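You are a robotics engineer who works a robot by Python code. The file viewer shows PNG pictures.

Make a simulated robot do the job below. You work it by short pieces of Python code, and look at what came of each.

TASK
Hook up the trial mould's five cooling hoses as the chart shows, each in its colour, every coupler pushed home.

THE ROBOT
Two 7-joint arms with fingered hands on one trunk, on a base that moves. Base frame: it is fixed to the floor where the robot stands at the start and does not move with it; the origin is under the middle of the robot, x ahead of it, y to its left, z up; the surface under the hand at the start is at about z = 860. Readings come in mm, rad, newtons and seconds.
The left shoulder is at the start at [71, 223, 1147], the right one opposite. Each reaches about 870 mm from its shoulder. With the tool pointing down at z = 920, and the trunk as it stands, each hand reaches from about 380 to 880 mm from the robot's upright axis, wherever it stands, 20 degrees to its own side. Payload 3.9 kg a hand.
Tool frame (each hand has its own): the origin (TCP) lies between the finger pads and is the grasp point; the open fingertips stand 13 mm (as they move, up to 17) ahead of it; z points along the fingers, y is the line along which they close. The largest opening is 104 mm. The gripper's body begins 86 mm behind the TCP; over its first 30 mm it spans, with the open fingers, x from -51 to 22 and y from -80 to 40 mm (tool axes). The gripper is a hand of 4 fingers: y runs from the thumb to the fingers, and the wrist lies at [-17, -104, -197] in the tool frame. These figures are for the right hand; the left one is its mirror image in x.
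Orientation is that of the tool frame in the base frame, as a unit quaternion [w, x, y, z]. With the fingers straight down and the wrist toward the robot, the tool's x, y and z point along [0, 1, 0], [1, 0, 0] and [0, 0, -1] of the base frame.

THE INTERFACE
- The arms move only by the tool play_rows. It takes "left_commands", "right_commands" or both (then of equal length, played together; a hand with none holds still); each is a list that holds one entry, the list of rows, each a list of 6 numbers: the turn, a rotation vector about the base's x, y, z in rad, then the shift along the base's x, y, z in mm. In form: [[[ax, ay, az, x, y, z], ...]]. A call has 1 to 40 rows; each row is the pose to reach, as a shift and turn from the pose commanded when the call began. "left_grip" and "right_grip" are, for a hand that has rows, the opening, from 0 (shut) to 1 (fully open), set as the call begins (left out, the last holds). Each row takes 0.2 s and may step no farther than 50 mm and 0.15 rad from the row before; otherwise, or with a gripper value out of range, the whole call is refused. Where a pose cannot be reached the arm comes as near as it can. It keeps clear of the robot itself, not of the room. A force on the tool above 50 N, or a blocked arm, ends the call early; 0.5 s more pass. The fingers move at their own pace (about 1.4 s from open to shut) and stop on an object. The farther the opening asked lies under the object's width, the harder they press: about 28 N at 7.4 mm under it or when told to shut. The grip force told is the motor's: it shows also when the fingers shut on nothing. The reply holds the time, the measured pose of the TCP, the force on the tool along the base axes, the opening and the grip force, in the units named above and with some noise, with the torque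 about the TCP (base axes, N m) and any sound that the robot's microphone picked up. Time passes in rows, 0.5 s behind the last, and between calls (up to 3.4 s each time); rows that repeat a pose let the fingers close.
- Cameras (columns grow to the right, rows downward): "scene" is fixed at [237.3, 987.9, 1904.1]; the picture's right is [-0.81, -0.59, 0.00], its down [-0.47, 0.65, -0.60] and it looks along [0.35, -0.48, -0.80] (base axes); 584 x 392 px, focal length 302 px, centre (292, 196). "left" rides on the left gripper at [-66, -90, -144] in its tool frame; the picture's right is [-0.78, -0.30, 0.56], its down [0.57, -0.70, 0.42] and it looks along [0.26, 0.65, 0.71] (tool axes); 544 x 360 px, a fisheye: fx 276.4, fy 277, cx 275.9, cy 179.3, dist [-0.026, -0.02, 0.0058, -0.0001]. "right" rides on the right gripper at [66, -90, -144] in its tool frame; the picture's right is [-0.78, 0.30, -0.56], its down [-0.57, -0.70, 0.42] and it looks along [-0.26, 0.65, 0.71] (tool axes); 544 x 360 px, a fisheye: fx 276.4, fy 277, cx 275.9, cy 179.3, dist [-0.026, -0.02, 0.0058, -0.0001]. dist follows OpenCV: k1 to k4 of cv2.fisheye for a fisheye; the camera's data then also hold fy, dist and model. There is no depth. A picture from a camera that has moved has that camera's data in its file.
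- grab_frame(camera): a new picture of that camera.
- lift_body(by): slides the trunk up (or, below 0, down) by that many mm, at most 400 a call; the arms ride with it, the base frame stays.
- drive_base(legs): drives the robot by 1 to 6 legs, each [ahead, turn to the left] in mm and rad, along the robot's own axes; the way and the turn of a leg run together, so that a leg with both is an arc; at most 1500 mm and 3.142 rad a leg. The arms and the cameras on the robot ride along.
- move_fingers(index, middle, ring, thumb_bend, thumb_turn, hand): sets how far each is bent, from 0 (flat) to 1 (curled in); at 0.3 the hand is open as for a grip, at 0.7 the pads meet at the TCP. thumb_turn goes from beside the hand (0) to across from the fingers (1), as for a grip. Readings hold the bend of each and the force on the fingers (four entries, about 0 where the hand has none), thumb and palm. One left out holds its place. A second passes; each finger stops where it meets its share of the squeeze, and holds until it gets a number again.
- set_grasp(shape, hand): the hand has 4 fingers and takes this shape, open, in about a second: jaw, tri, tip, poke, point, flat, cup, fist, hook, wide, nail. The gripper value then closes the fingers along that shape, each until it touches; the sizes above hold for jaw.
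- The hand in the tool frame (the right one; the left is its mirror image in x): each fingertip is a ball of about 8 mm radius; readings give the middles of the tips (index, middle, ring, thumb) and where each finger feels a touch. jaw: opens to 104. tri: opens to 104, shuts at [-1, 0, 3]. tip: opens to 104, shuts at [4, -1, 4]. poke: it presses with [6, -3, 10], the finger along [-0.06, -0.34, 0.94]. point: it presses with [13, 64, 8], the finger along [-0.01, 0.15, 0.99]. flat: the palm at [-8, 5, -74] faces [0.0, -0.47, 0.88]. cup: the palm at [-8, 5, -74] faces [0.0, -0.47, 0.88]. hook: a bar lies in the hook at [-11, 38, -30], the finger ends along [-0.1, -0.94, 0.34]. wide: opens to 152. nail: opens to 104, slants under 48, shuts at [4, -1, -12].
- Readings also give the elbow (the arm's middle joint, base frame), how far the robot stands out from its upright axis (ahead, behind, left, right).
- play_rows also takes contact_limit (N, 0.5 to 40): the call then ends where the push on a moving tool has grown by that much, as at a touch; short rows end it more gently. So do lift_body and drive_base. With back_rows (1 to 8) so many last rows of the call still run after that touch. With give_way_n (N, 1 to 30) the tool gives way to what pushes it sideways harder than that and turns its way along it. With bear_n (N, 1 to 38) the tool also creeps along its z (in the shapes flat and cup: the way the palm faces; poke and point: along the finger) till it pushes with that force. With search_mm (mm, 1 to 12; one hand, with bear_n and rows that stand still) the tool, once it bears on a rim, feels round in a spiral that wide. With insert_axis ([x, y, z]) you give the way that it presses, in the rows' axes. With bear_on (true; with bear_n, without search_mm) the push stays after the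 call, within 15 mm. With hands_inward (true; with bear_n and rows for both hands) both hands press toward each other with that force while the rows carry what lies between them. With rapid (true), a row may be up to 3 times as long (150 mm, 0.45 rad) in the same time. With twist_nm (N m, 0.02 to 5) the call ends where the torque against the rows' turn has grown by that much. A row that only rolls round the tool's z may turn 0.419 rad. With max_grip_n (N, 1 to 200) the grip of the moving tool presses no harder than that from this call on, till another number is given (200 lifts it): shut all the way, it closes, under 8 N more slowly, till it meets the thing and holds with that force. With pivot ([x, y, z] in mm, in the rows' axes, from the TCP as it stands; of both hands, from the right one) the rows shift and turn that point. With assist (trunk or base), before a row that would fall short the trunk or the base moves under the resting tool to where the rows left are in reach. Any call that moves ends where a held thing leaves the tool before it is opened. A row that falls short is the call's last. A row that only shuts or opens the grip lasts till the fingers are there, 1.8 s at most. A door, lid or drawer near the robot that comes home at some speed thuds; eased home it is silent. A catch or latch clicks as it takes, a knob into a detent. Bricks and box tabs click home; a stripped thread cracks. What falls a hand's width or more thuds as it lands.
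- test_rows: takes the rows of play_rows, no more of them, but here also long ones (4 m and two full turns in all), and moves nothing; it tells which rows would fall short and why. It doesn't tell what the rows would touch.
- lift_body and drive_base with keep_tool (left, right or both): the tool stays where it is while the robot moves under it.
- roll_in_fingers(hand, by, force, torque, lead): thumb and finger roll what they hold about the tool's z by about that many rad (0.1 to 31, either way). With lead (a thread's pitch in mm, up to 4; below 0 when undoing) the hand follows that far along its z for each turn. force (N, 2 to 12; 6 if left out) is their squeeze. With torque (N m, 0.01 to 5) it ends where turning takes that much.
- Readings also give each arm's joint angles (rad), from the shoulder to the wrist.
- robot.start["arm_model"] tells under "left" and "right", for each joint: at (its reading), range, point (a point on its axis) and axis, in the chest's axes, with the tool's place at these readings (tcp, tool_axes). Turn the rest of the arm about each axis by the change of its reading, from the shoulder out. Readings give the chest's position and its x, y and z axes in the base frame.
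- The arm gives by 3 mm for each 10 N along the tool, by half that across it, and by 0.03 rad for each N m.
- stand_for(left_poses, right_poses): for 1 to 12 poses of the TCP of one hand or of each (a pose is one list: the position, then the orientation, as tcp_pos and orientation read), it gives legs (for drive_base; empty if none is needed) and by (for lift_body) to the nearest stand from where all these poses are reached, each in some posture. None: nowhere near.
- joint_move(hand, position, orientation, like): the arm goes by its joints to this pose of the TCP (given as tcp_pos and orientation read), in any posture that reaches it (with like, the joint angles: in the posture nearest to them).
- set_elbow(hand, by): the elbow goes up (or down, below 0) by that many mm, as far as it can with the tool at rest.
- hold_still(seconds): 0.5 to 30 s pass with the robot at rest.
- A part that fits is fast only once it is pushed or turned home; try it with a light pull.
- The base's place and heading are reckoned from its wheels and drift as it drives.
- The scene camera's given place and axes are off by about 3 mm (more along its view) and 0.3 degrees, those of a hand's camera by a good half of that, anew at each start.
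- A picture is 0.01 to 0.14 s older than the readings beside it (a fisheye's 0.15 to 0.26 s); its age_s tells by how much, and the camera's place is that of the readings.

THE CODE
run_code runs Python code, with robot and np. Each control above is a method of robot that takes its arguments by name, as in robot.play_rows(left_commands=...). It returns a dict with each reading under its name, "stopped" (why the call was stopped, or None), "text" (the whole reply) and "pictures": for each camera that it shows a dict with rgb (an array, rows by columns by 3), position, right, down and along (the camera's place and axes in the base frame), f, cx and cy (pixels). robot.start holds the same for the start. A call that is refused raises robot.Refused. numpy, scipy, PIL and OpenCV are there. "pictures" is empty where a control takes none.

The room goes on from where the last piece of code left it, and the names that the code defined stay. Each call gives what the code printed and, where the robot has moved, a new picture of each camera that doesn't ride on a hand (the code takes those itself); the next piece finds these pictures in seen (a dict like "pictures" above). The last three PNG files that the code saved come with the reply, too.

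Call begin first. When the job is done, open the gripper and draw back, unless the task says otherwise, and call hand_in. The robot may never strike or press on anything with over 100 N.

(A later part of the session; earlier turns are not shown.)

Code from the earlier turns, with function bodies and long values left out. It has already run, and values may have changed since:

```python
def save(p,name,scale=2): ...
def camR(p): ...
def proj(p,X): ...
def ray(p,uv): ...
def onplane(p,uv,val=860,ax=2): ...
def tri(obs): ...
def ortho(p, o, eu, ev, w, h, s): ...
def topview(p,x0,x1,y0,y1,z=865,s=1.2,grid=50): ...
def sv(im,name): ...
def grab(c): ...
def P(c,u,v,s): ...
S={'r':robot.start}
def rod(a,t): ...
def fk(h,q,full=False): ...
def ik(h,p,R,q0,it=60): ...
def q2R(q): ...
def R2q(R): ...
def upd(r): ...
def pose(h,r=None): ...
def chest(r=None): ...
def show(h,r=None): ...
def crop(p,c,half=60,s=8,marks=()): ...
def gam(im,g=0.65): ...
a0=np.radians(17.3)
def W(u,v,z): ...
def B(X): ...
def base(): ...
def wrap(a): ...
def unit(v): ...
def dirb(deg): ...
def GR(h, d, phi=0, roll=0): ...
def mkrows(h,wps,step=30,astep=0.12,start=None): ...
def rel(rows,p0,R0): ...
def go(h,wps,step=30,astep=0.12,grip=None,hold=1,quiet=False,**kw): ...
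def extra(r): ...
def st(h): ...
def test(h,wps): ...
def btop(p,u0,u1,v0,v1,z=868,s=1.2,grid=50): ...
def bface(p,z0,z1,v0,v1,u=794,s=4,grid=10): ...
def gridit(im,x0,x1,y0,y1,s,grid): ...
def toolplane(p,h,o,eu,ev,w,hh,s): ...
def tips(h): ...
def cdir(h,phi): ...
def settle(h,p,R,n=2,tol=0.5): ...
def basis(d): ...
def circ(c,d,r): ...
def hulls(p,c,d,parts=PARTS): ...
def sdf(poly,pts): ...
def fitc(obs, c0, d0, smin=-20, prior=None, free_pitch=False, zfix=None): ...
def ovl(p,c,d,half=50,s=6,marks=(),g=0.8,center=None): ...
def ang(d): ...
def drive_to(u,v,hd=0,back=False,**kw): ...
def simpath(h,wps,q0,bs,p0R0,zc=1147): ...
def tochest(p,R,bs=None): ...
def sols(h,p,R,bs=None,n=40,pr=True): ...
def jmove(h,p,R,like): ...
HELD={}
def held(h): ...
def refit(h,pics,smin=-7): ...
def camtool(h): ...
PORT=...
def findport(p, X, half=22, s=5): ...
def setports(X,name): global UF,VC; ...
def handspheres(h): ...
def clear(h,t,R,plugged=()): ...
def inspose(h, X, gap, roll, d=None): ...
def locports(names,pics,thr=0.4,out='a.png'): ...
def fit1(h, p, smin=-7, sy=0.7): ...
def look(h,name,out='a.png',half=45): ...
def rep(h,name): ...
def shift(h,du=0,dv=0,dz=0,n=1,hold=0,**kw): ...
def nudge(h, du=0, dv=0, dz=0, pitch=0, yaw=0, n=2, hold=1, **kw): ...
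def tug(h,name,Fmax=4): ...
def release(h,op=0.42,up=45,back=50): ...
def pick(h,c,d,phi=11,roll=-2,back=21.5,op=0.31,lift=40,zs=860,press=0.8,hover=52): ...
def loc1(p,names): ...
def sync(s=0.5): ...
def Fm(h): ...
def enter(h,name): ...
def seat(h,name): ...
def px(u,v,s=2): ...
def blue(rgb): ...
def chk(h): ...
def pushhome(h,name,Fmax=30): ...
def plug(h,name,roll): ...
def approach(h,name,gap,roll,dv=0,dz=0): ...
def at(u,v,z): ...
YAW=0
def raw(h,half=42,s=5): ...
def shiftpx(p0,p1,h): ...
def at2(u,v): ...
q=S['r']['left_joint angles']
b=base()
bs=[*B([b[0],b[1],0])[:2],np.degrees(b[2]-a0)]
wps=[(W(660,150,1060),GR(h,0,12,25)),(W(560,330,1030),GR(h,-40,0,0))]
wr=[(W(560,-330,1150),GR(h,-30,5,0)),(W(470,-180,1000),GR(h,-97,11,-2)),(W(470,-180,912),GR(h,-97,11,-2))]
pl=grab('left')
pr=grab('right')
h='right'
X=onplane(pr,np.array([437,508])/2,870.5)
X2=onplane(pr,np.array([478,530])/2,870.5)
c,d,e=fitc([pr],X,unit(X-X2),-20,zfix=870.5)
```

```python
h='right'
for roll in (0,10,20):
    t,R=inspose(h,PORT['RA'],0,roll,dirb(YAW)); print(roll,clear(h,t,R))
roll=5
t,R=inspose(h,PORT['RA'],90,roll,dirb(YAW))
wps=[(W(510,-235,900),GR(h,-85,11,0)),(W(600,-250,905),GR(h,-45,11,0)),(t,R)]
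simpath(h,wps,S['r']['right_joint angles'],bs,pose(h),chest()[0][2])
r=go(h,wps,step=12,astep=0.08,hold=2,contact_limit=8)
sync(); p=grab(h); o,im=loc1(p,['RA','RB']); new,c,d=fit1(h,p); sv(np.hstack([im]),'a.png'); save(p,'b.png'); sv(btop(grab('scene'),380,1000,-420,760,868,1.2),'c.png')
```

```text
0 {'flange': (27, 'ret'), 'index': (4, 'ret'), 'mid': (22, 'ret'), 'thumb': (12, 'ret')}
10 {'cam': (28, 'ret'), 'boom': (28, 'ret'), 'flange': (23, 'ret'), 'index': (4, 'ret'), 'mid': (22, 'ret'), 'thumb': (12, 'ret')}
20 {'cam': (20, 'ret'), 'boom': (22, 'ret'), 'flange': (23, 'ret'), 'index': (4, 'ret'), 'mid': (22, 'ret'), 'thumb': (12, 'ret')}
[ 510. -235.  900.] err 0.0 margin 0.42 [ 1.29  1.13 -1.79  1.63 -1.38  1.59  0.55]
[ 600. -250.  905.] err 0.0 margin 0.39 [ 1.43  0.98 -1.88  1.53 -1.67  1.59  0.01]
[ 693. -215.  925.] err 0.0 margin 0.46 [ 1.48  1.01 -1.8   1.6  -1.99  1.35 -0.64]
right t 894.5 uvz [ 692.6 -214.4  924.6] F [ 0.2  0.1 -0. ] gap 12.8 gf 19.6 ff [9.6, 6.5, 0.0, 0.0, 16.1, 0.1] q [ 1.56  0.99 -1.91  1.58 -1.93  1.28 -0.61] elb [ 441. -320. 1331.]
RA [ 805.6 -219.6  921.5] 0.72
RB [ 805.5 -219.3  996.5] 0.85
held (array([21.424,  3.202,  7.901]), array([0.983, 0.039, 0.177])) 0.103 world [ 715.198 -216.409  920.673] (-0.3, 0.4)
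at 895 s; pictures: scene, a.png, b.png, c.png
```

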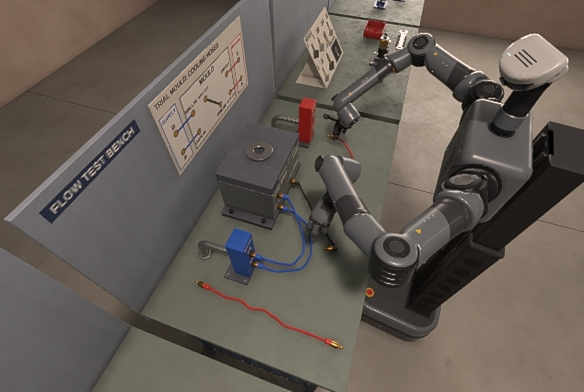

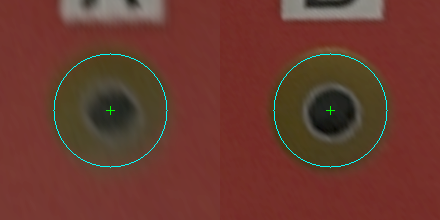

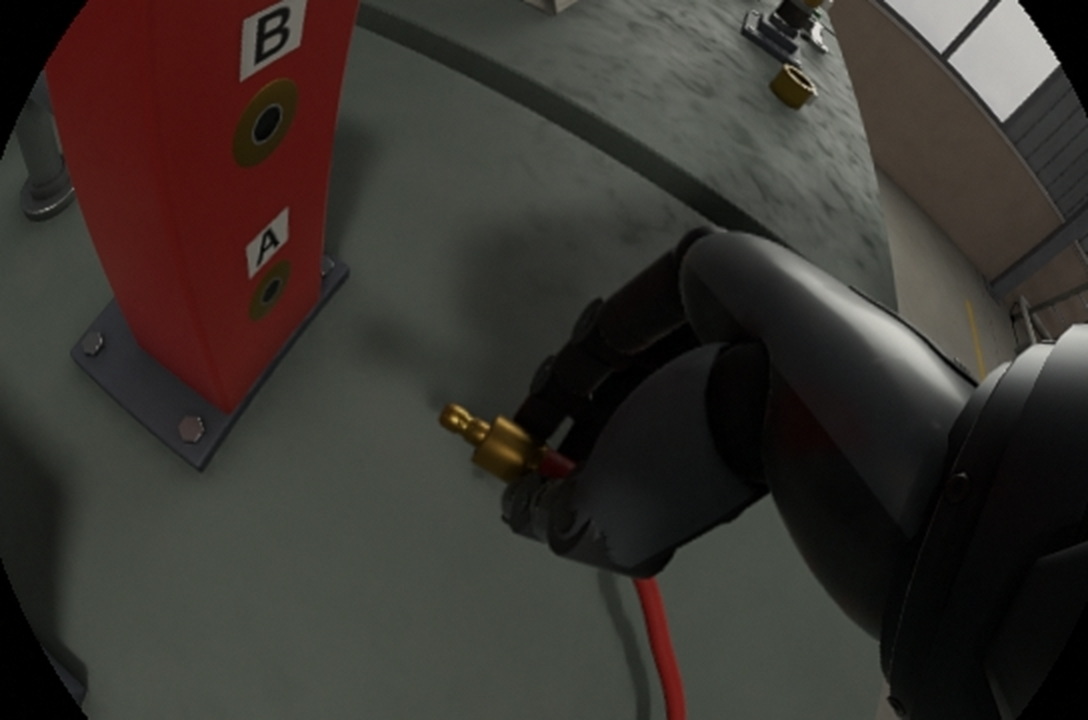

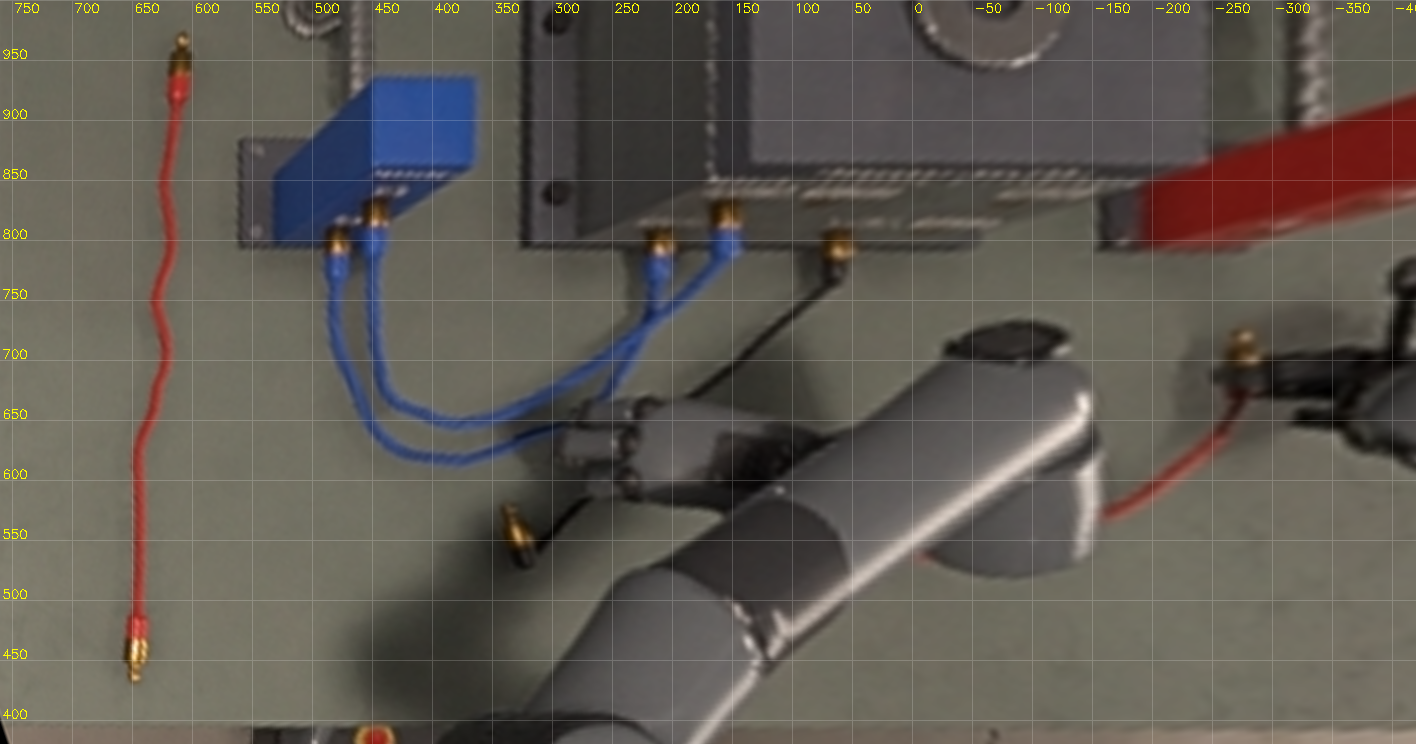

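```python
HELD[h]=new; PORT0=dict(PORT); setports(o['RA'],'RA')
ok=plug(h,'RA',roll)
```

```text
right t 898.5 uvz [ 750.2 -217.   925.2] F [ 0.4  0.1 -0.4] gap 12.8 gf 19.8 ff [9.6, 6.5, 0.0, 0.0, 16.3, 0.0] q [ 1.52  0.87 -1.86  1.32 -1.88  1.26 -0.77] elb [ 461. -295. 1317.]
held (array([22.91 ,  4.315,  7.635]), array([0.984, 0.042, 0.173])) 0.117 world [ 774.248 -219.97   921.33 ] (0.1, -0.1)
shoulder-port [-31.4  -0.4  -0.2] (0.1, -0.1)
nose error [-20.4  -0.4  -0.2]
stop: None
  shoulder-port [-30.4  -0.2   0.6] (0.1, -0.1) F [ 0.1  0.4 -0.4] T [-0.03 -0.   -0.02] gap 12.8 gf 19.5 [9.6, 6.5, 0.0, 0.0, 16.2, 0.0] [[7.8, 9.0, 4.8], [-11.2, 5.9, 2.9], None, [0.6, -9.0, 4.6]]
stop: stopped in row 26 (right hand): the force on the tool changed by as much as was asked; the commanded pose now lies on the row's line, as far along as the tool got
  shoulder-port [-8.  -2.5  0.4] (-0.0, -0.0) F [-1.4 -0.6  0.2] T [ 0.01 -0.   -0.05] gap 12.2 gf 27.9 [14.2, 10.9, 0.1, 0.0, 23.4, 0.0] [[7.4, 9.8, 5.6], [-10.7, 8.7, 3.9], None, [0.1, -7.8, 3.8]]
  >> stopped in row 26 (right hand): the force on the tool changed by as much as was asked; the commanded pose now lies on the row's line, as far along as the tool got
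stop: None
  shoulder-port [-4.1 -1.2  1.1] (2.1, -1.5) F [-4.5  0.1 -0.3] T [-0.06 -0.    0.01] gap 11.1 gf 27.9 [14.6, 10.0, 0.0, 0.1, 22.6, 0.0] [[7.6, 9.3, 5.1], [-11.1, 8.0, 4.0], None, [2.7, -8.3, 4.1]]
  >> the right tool went since the first touch: [4.2, 1.1, 1.6]
stop: None
  shoulder-port [-3.6 -1.4  1.6] (1.2, 0.2) F [-6.3 -2.9 -0.4] T [-0.05  0.01  0.02] gap 11.1 gf 28.0 [13.7, 12.1, 0.0, 0.1, 23.4, 0.0] [[7.8, 9.6, 5.2], [-11.4, 7.3, 3.6], None, [0.7, -7.6, 3.7]]
stop: None
  shoulder-port [-2.5 -1.9  1.2] (0.4, 0.4) F [-10.1  -2.5   0.5] T [-0.01  0.01 -0.02] gap 11.1 gf 28.0 [13.5, 12.5, 0.0, 0.1, 24.6, 0.0] [[8.1, 10.2, 5.2], [-11.2, 7.8, 3.8], None, [0.5, -8.6, 4.2]]
stop: None
  shoulder-port [-1.7 -1.7  1. ] (-0.1, 0.5) F [-14.3  -2.1   0.3] T [-0.03  0.04  0.02] gap 11.1 gf 28.0 [12.9, 13.1, 0.0, 0.0, 25.0, 0.0] [[7.9, 8.3, 5.4], [-11.0, 6.8, 4.8], None, [-0.8, -8.3, 3.9]]
stop: None
  shoulder-port [ 0.4 -1.9  1.8] (-0.2, 0.3) F [-17.2  -2.2   0.8] T [-0.03  0.06  0.01] gap 11.1 gf 27.9 [12.8, 13.4, 0.1, 0.0, 25.1, 0.0] [[8.0, 8.3, 4.4], [-10.9, 8.7, 4.1], None, [0.1, -8.5, 3.6]]
stop: None
  shoulder-port [ 3.8 -2.5  1.3] (-0.2, 0.4) F [-13.7  -3.    0.7] T [-0.05  0.06 -0.04] gap 11.1 gf 28.1 [12.8, 13.7, 0.0, 0.0, 23.8, 0.1] [[8.2, 8.9, 5.4], [-11.0, 7.2, 3.7], None, [-0.8, -8.1, 3.7]]
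  >> heard: snap
snap True
at 927 s; pictures: scene, b.png
```

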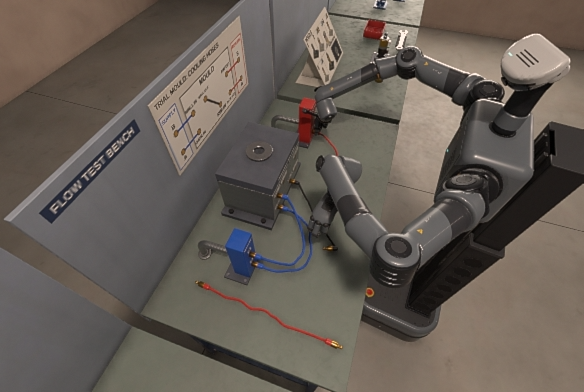

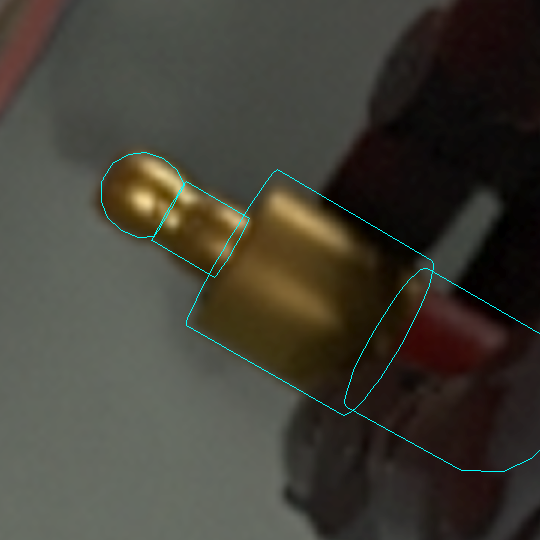

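```python
if tug(h,'RA'):
    release(h,back=70); seat(h,'RA')
```

```text
stop: None
  shoulder-port [ 3.2 -2.6  1. ] (0.1, -0.2) F [-5.4 -2.5 -0.3] T [-0.1   0.03 -0.03] gap 11.1 gf 28.5 [12.5, 12.6, 0.1, 0.0, 23.1, 0.0] [[8.9, 9.6, 4.3], [-10.9, 8.0, 4.2], None, [-1.1, -8.6, 3.9]]
stop: None
  shoulder-port [ 2.7 -2.9  1.9] (0.6, -0.6) F [ 1.8 -2.3 -1.9] T [-0.02 -0.    0.01] gap 11.2 gf 28.1 [12.7, 11.8, 0.0, 0.0, 21.5, 0.0] [[8.4, 8.7, 5.7], [-11.0, 7.6, 4.1], None, [-1.0, -8.0, 4.4]]
stop: None
  shoulder-port [ 2.5 -2.9  1.7] (0.6, -0.5) F [ 3.3 -1.8 -1.1] T [-0.02  0.01  0.  ] gap 11.2 gf 27.9 [12.7, 11.4, 0.0, 0.0, 22.1, 0.0] [[7.0, 8.8, 4.9], [-10.7, 8.2, 3.7], None, [0.3, -8.1, 4.3]]
right t 936.5 uvz [ 712.8 -223.9  971.8] F [-0.   0.2 -0.2] gap 43.4 gf 0.0 ff [0.0, 0.1, 0.0, 0.0, 0.0, 0.0] q [ 1.6   1.04 -1.84  1.55 -1.87  1.34 -0.75] elb [ 428. -324. 1347.]
at 937 s; pictures: scene, a.png, b.png, c.png
```

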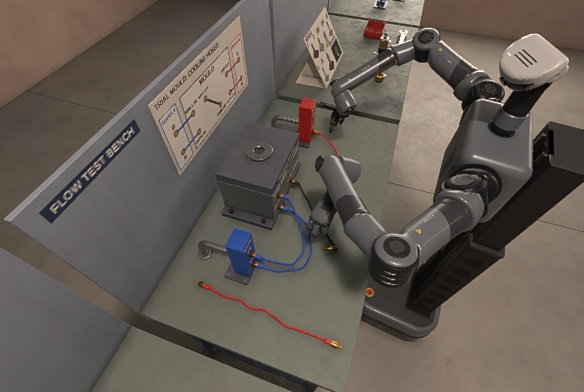

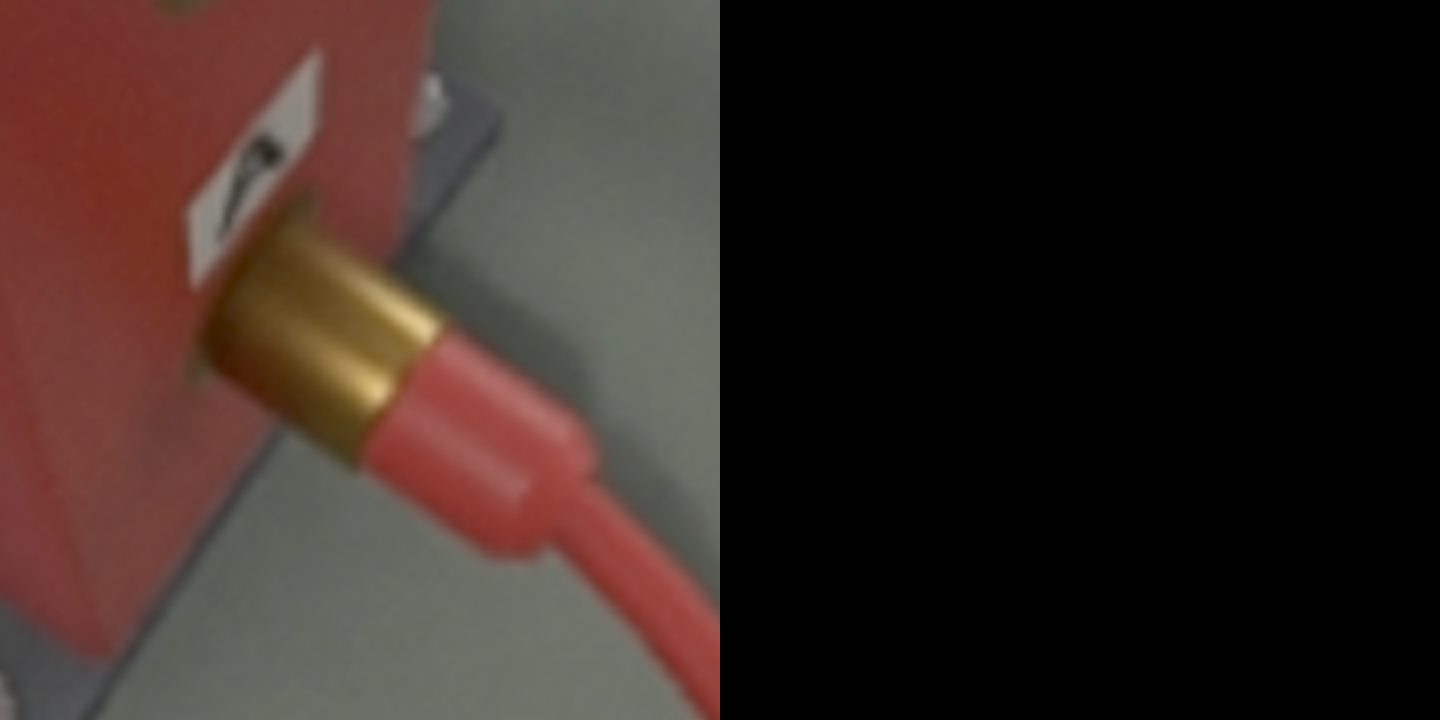

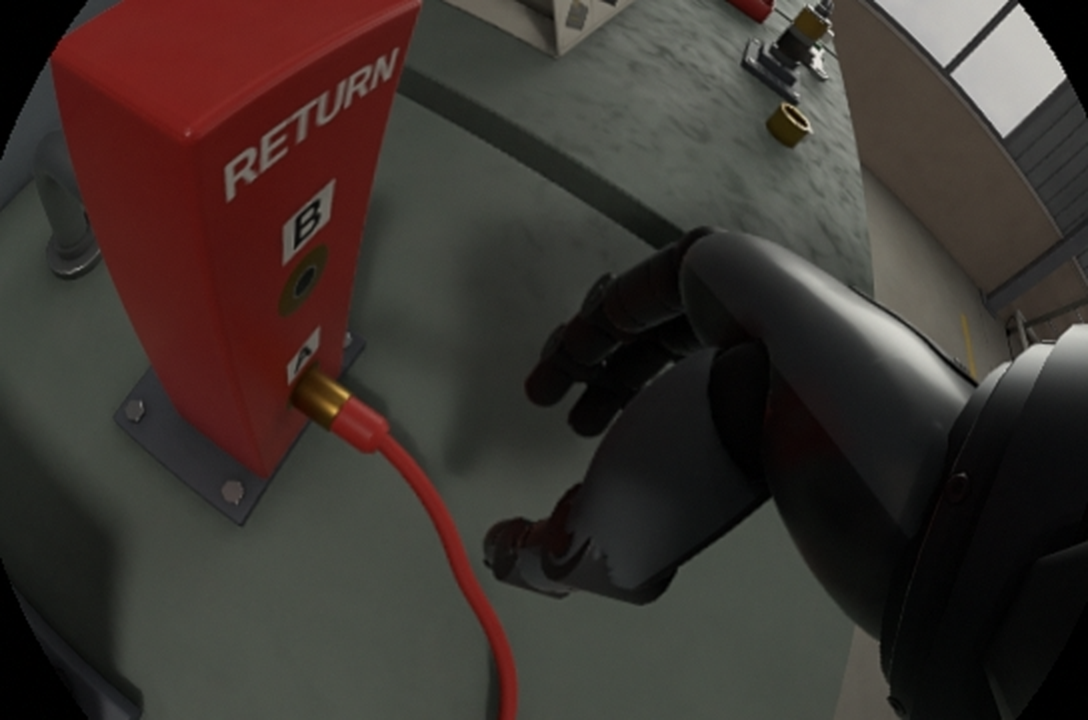

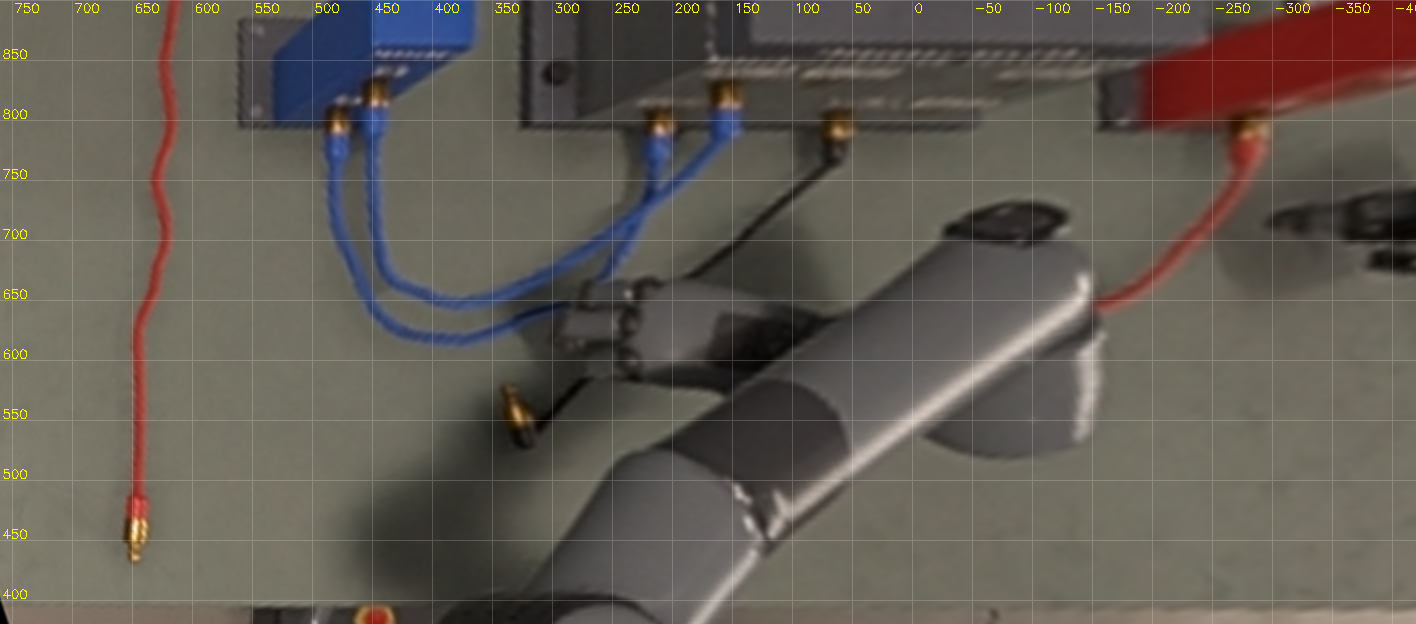

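```python
h='left'
wps=[(W(620,480,1100),GR(h,-25,0,0)),(W(600,700,1150),GR(h,-45,0,0))]
simpath(h,wps,S['r']['left_joint angles'],bs,pose(h),chest()[0][2]); test(h,wps)
r=go(h,wps,step=30,hold=1)
h='right'
r=go(h,[(W(620,-150,1030),GR(h,20,11,0))],step=30,hold=1,grip=0.31)
sv(btop(grab('scene'),380,900,-420,760,868,1.2),'c.png')
```

```text
[ 620.  480. 1100.] err 0.0 margin 0.3 [ 1.07  2.05 -1.13  2.17 -1.9   1.44 -1.39]
[ 600.  700. 1150.] err 0.0 margin 0.17 [ 1.09  2.4  -1.46  1.7  -1.43  0.8  -2.56]
every row is in reach
left fingertips at the last pose, as now bent (base frame): [[385.0, 863.0, 1146.0], [367.0, 872.0, 1146.0], [336.0, 854.0, 1204.0], [354.0, 824.0, 1148.0]]
left t 940.3 uvz [ 601.8  699.6 1152.1] F [ 0.4  0.8 -0.3] gap 31.3 gf 0.1 ff [0.0, 0.1, 0.0, 0.0, 0.1, 0.0] q [ 1.09  2.39 -1.45  1.7  -1.44  0.81 -2.54] elb [ 192.  547. 1420.]
right t 942.0 uvz [ 619.2 -149.5 1029.3] F [-0.2 -0.3 -0.1] gap 31.6 gf 0.0 ff [0.0, 0.0, 0.0, 0.1, 0.0, 0.0] q [ 1.78  1.15 -1.85  2.08 -1.98  1.48 -0.63] elb [ 404. -337. 1396.]
at 942 s; pictures: scene, c.png
```

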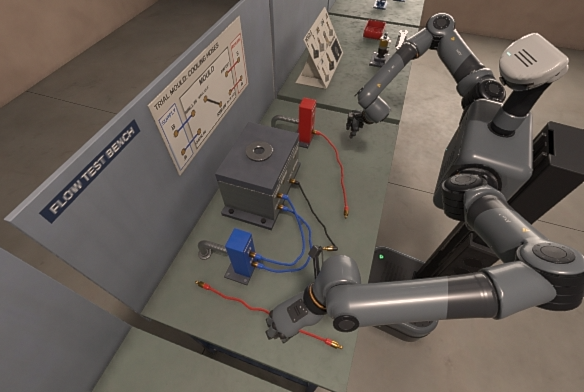

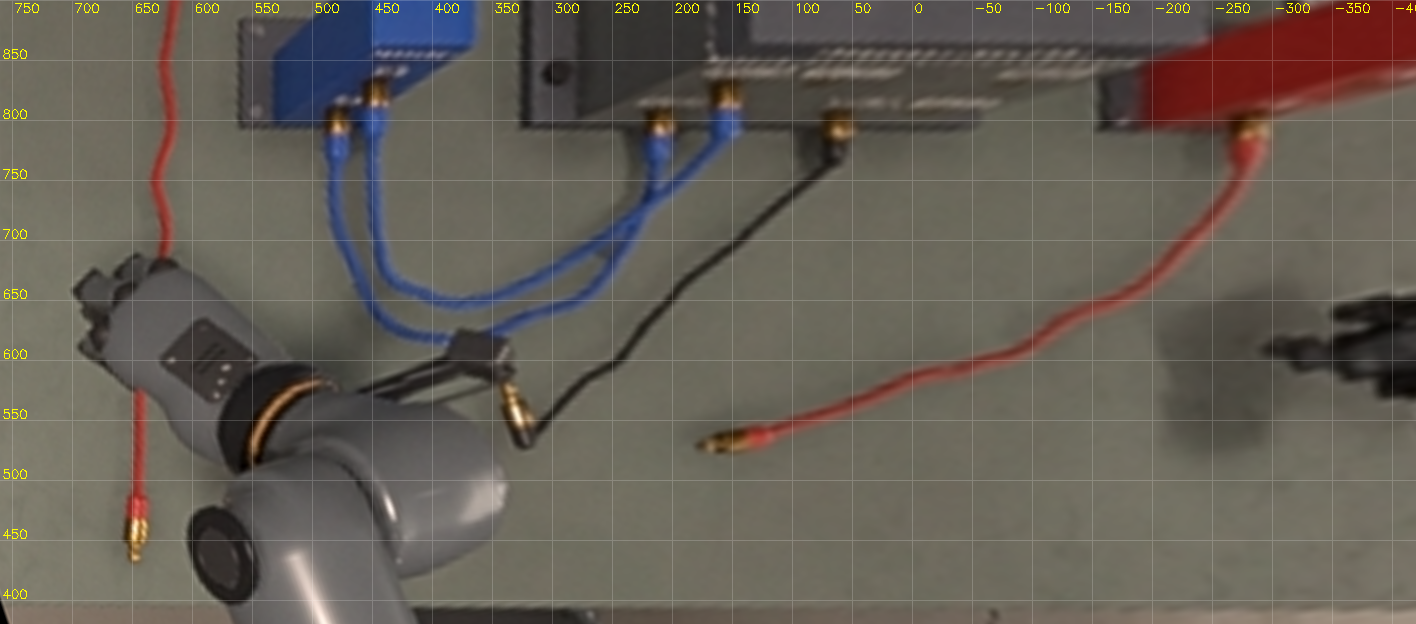

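```python
h='right'
wps=[(W(590,40,1000),GR(h,60,11,-2)),(W(546,135,940),GR(h,100,11,-2))]
q=simpath(h,wps+[(W(545,142,872),GR(h,100,11,-2)),(W(620,110,905),GR(h,55,11,10)),(W(700,38,915),GR(h,0,11,30)),(W(784,38,915),GR(h,0,11,30))],S['r']['right_joint angles'],bs,pose(h),chest()[0][2]); r=test(h,wps+[(W(545,142,872),GR(h,100,11,-2))])
if 'every row' in r['text']:
    go(h,wps,step=25,hold=3); sync(); p=grab(h)
    c,d,e=fitc([p],W(541,163,870.5),dirb(100),-20,zfix=870.5); print(B(c),ang(d),e); sv(ovl(p,c,d,60,6),'a.png')
```

```text
[ 590.   40. 1000.] err 0.0 margin 0.38 [ 1.88  0.68 -1.85  2.1  -2.14  1.3  -0.7 ]
[546. 135. 940.] err 0.0 margin 0.39 [ 1.76  0.52 -1.87  2.08 -2.47  0.98 -1.01]
[545. 142. 872.] err 0.0 margin 0.23 [ 1.59  0.41 -1.91  1.95 -2.64  1.   -0.98]
[620. 110. 905.] err 0.0 margin 0.37 [ 1.64  0.42 -1.82  1.66 -2.06  1.15 -0.78]
[700.  38. 915.] err 0.0 margin 0.76 [ 1.45  0.61 -1.66  1.41 -1.74  1.19 -0.43]
[784.  38. 915.] err 0.0 margin 0.82 [ 1.42  0.43 -1.61  0.97 -1.66  1.19 -0.71]
every row is in reach
right fingertips at the last pose, as now bent (base frame): [[494.0, 316.0, 872.0], [504.0, 299.0, 869.0], [488.0, 258.0, 919.0], [455.0, 286.0, 870.0]]
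right t 945.4 uvz [545.7 132.6 941.2] F [-0.1  0.7 -0.4] gap 31.6 gf 0.1 ff [0.0, 0.0, 0.0, 0.1, 0.0, 0.0] q [ 1.75  0.54 -1.85  2.08 -2.46  0.98 -1.04] elb [ 499. -194. 1353.]
[546.685 162.687 870.5  ] (99.6, 0.0) 0.15154358507470744
at 946 s; pictures: scene, a.png
```

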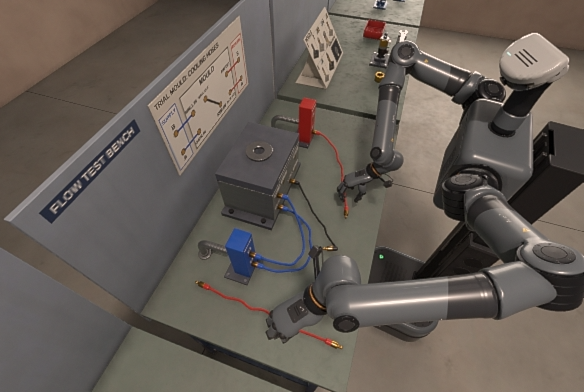

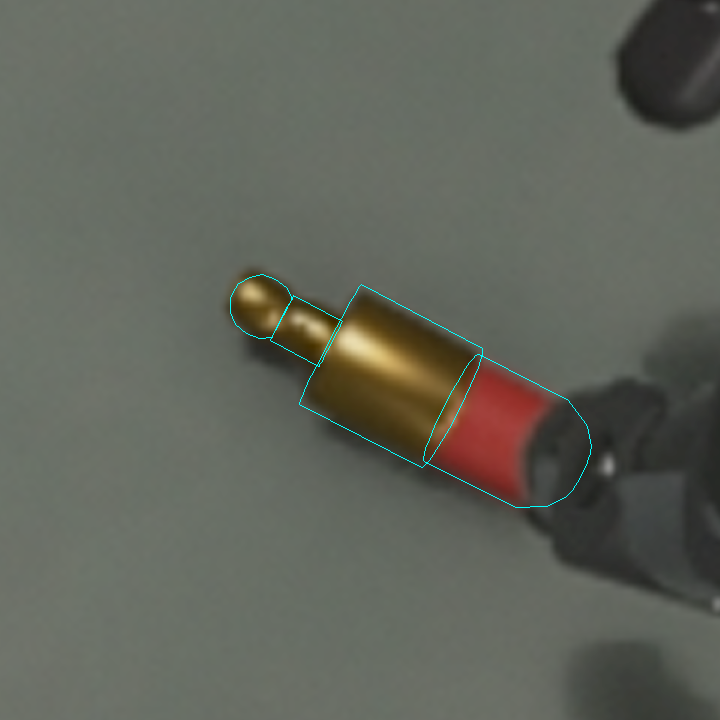

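```python
for k in PORT0:
    if k not in ('RA','RB'): PORT[k]=PORT0[k]
setports(PORT0['GO'],'GO')
print(pick(h,c,d,phi=12,lift=25))
for roll in (20,25,30,35):
    t,R=inspose(h,PORT['GO'],-3,roll,dirb(YAW)); print(roll,clear(h,t,R,['RI','GI','WI']))
```

```text
fit [546.581 162.663 870.5  ] (99.1, 0.0) 0.109
!! stopped in row 7 (right hand): the force on the tool changed by as much as was asked; the commanded pose now lies on the row's line, as far along as the tool got err 5.6 0.1 left rows 0
  >> stopped in row 7 (right hand): the force on the tool changed by as much as was asked; the commanded pose now lies on the row's line, as far along as the tool got
[[572.1, 154.6, 874.6], [573.2, 135.6, 871.3], [524.0, 138.1, 872.0]] [-0.8 -0.1  5.5]
right t 954.9 uvz [549.4 139.7 874. ] F [ 0.1 -0.3  2.2] gap 10.9 gf 28.3 ff [11.3, 10.2, 0.0, 0.0, 20.0, 0.1] q [ 1.58  0.43 -1.9   1.95 -2.64  0.99 -0.97] elb [ 507. -178. 1298.]
[[7.9, 9.8, 4.9], [-10.8, 9.7, 3.9], None, [1.8, -9.0, 2.7]]
held (array([21.963,  2.689,  8.324]), array([0.978, 0.03 , 0.208])) 0.111
right t 956.2 uvz [550.1 140.5 897.9] F [-0.2 -0.6 -0.1] gap 12.3 gf 19.6 ff [9.2, 7.6, 0.0, 0.1, 16.9, 0.1] q [ 1.64  0.46 -1.88  1.99 -2.58  0.99 -0.99] elb [ 505. -182. 1311.]
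[[8.4, 10.5, 4.5], [-10.7, 7.9, 2.9], None, [1.1, -7.4, 3.4]]
held (array([21.287,  2.335,  8.421]), array([0.978, 0.035, 0.204])) 0.11 world [548.955 163.158 894.153] (97.0, 0.2)
True
20 {'cam': (4, 'mould'), 'boom': (12, 'mould'), 'flange': (23, 'mould'), 'wrist': (26, 'mould'), 'index': (0, 'mould'), 'mid': (19, 'mould'), 'thumb': (10, 'mould')}
25 {'cam': (8, 'mould'), 'boom': (14, 'mould'), 'flange': (23, 'mould'), 'wrist': (27, 'mould'), 'index': (0, 'mould'), 'mid': (19, 'mould'), 'thumb': (10, 'mould')}
30 {'cam': (11, 'mould'), 'boom': (14, 'mould'), 'flange': (23, 'mould'), 'wrist': (27, 'mould'), 'index': (0, 'mould'), 'mid': (19, 'mould'), 'thumb': (10, 'mould')}
35 {'cam': (13, 'mould'), 'boom': (14, 'mould'), 'flange': (23, 'mould'), 'wrist': (26, 'mould'), 'index': (0, 'mould'), 'mid': (19, 'mould'), 'thumb': (10, 'mould')}
at 956 s; pictures: scene, a.png
```

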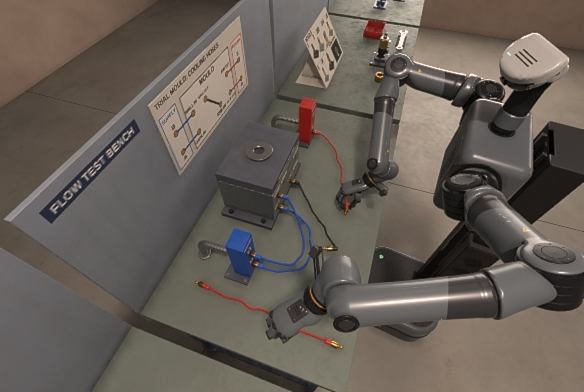

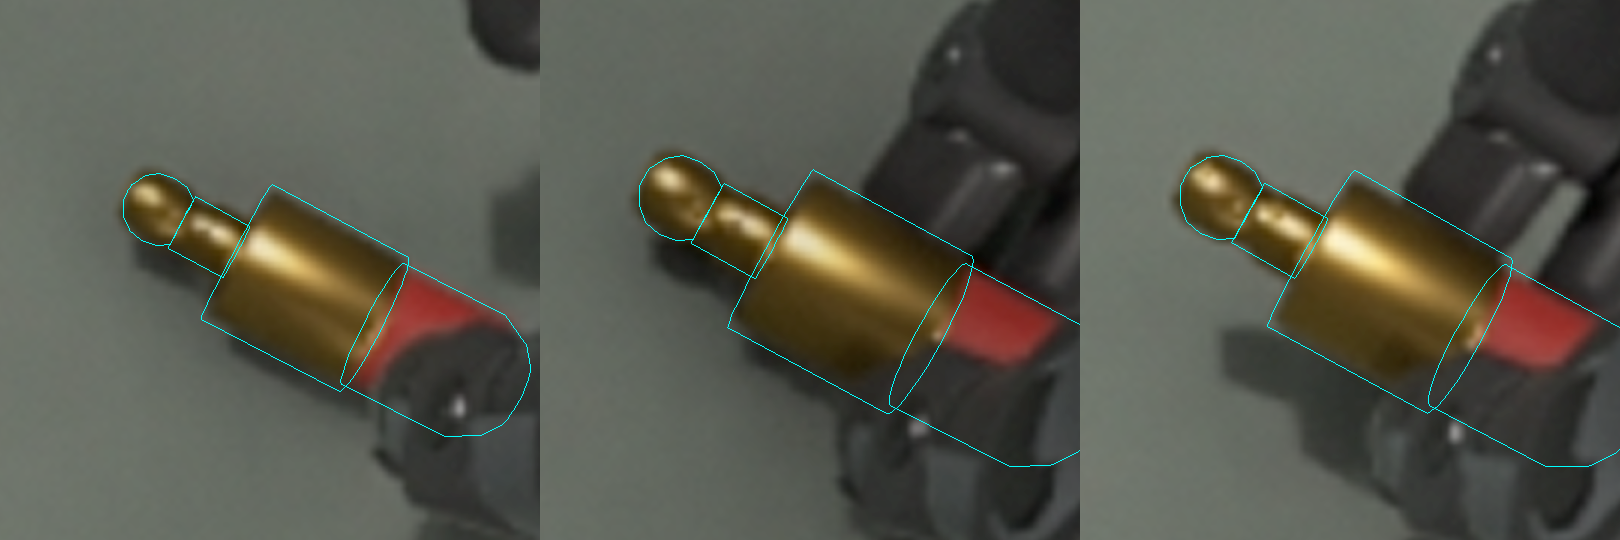

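```python
roll=32
t,R=inspose(h,PORT['GO'],90,roll,dirb(YAW))
wps=[(W(615,95,910),GR(h,52,12,10)),(t,R)]
r=go(h,wps,step=12,astep=0.08,hold=2,contact_limit=8)
sync(); p=grab(h); o,im=loc1(p,['GO','RO']); new,c,d=fit1(h,p); sv(np.hstack([im]),'a.png'); save(p,'b.png'); sv(ovl(p,c,d,45,6),'c.png')
```

```text
right t 963.9 uvz [692.6  37.  926.4] F [ 0.2  0.3 -0.7] gap 13.2 gf 19.4 ff [10.3, 7.2, 0.1, 0.1, 17.8, 0.0] q [ 1.36  0.68 -1.53  1.5  -1.84  1.23 -0.43] elb [ 482. -260. 1260.]
GO [807.1  35.4 921.5] 0.71
RO [806.6  35.6 996.5] 0.77
held (array([22.076,  1.245,  9.387]), array([0.98 , 0.047, 0.193])) 0.11 world [716.259  39.416 922.191] (-0.6, 0.4)
at 964 s; pictures: scene, a.png, b.png, c.png
```

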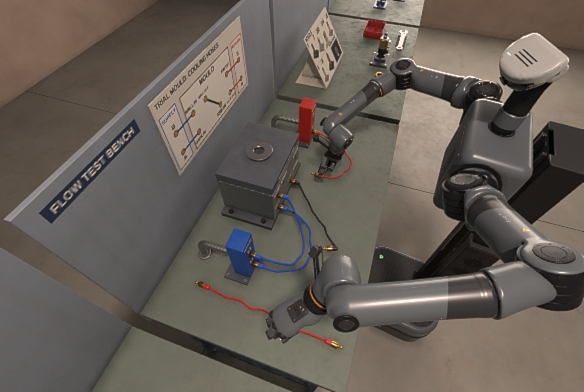

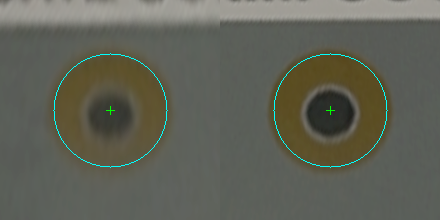

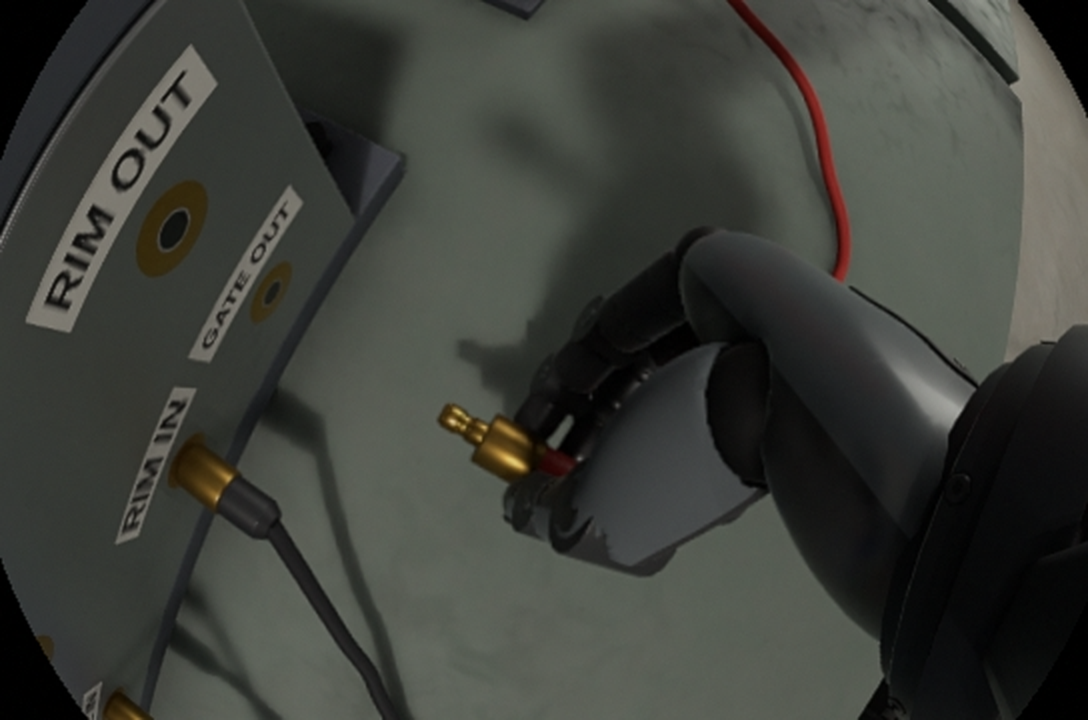

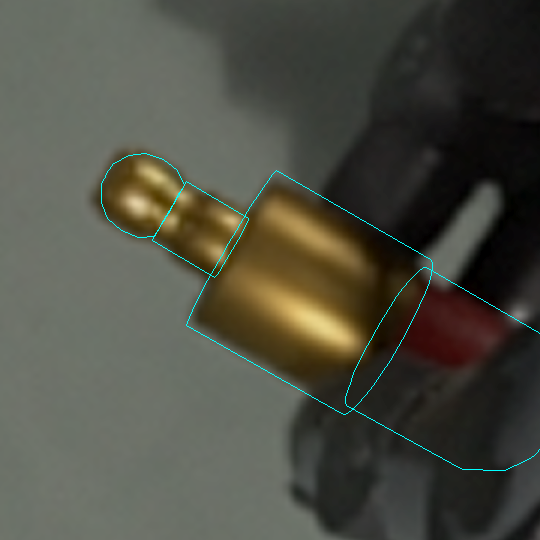

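```python
HELD[h]=new; setports(o['GO'],'GO')
ok=plug(h,'GO',roll)
```

```text
right t 967.9 uvz [752.6  33.6 926.2] F [-0.1 -0.4 -0.2] gap 13.2 gf 19.6 ff [10.2, 7.2, 0.0, 0.0, 17.7, 0.0] q [ 1.36  0.58 -1.5   1.23 -1.79  1.21 -0.63] elb [ 487. -231. 1252.]
held (array([21.112,  2.512,  8.399]), array([0.98 , 0.04 , 0.194])) 0.106 world [775.083  34.558 921.951] (0.3, 0.3)
shoulder-port [-32.   -0.9   0.5] (0.3, 0.3)
nose error [-21.   -0.8   0.5]
stop: None
  shoulder-port [-31.9  -0.5  -0.4] (0.3, 0.3) F [ 0.1 -0.1  0.6] T [-0.   -0.01  0.03] gap 13.2 gf 19.7 [10.2, 7.2, 0.0, 0.0, 17.9, 0.1] [[7.6, 10.1, 4.1], [-10.5, 7.7, 3.1], None, [0.2, -8.1, 2.8]]
stop: stopped in row 23 (right hand): the force on the tool changed by as much as was asked; the commanded pose now lies on the row's line, as far along as the tool got
  shoulder-port [-12.1  -1.2  -1.7] (0.3, 0.4) F [-0.6 -1.5 -1.2] T [-0.    0.03 -0.07] gap 13.7 gf 28.4 [14.3, 10.9, 0.0, 0.0, 24.2, 0.0] [[8.6, 8.6, 3.9], [-11.0, 8.0, 2.7], None, [-0.2, -9.2, 2.4]]
  >> stopped in row 23 (right hand): the force on the tool changed by as much as was asked; the commanded pose now lies on the row's line, as far along as the tool got
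stop: stopped in row 10 (right hand): it sank and bears again, or is held from two sides; the commanded pose is now the measured one
  shoulder-port [-7.  -1.9 -1.1] (1.8, -0.8) F [-4.8 -1.3 -1.2] T [-0.01 -0.02 -0.01] gap 13.6 gf 28.6 [14.1, 10.7, 0.0, 0.1, 25.1, 0.0] [[8.1, 8.3, 4.0], [-11.3, 7.2, 2.0], None, [0.0, -8.5, 3.0]]
  >> the right tool went since the first touch: [4.7, 0.7, 0.4]
  >> stopped in row 10 (right hand): it sank and bears again, or is held from two sides; the commanded pose is now the measured one
stop: None
  shoulder-port [-6.5 -1.9 -1.2] (0.7, 0.2) F [-7.7 -0.8 -0.3] T [-0.01  0.   -0.02] gap 13.6 gf 28.0 [14.0, 11.0, 0.0, 0.1, 25.6, 0.0] [[7.9, 9.7, 2.8], [-11.0, 7.3, 2.1], None, [-0.4, -9.2, 3.1]]
stop: None
  shoulder-port [-4.9 -1.2 -2.2] (0.2, 0.4) F [-11.2  -1.4  -0.4] T [-0.01  0.1   0.04] gap 13.7 gf 27.8 [14.2, 11.5, 0.1, 0.1, 26.4, 0.1] [[8.6, 9.9, 3.7], [-10.8, 7.3, 1.7], None, [0.6, -8.7, 3.2]]
stop: None
  shoulder-port [-3.7 -2.5 -0.6] (0.2, 0.3) F [-13.7  -1.2  -0.4] T [-0.03  0.05 -0.02] gap 13.6 gf 28.4 [14.1, 11.5, 0.0, 0.1, 26.5, 0.0] [[7.8, 8.8, 3.5], [-11.2, 6.8, 2.5], None, [0.2, -10.0, 3.2]]
stop: None
  shoulder-port [-0.6 -2.  -1. ] (0.2, 0.4) F [-12.4  -0.7  -0.1] T [-0.05  0.01  0.03] gap 13.1 gf 27.9 [14.1, 10.6, 0.0, 0.0, 25.1, 0.0] [[7.9, 9.6, 3.9], [-11.2, 6.8, 2.1], None, [0.1, -8.9, 2.5]]
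  >> heard: snap
snap True
at 981 s; pictures: scene, b.png
```

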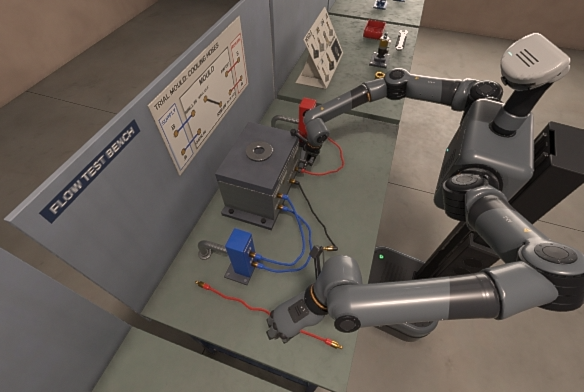

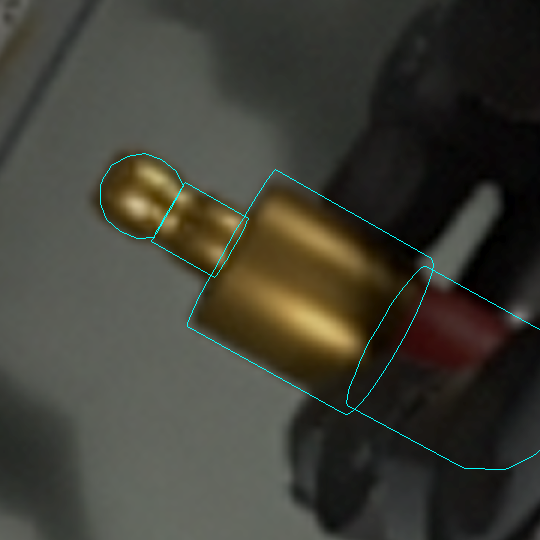

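```python
if tug(h,'GO'):
    release(h,back=70); seat(h,'GO')
```

```text
stop: None
  shoulder-port [-0.7 -1.8 -1.3] (0.5, 0.1) F [-4.5 -0.1 -0.4] T [-0.06 -0.03  0.06] gap 13.0 gf 27.6 [13.5, 9.8, 0.1, 0.0, 24.4, 0.0] [[7.4, 8.8, 4.3], [-11.2, 7.1, 1.7], None, [1.7, -8.4, 3.1]]
stop: None
  shoulder-port [-2.5 -1.  -1.4] (0.0, -0.3) F [ 3.2  1.  -1.8] T [-0.02 -0.07  0.09] gap 12.9 gf 28.3 [12.6, 9.4, 0.0, 0.0, 23.3, 0.0] [[7.9, 9.3, 4.0], [-11.2, 6.9, 1.7], None, [0.2, -9.1, 2.7]]
right t 990.0 uvz [711.2   8.4 960.7] F [ 0.4  0.3 -0.1] gap 42.6 gf 0.0 ff [0.0, 0.0, 0.0, 0.1, 0.1, 0.1] q [ 1.38  0.76 -1.48  1.49 -1.77  1.26 -0.55] elb [ 471. -277. 1276.]
at 990 s; pictures: scene, a.png, b.png, c.png
```

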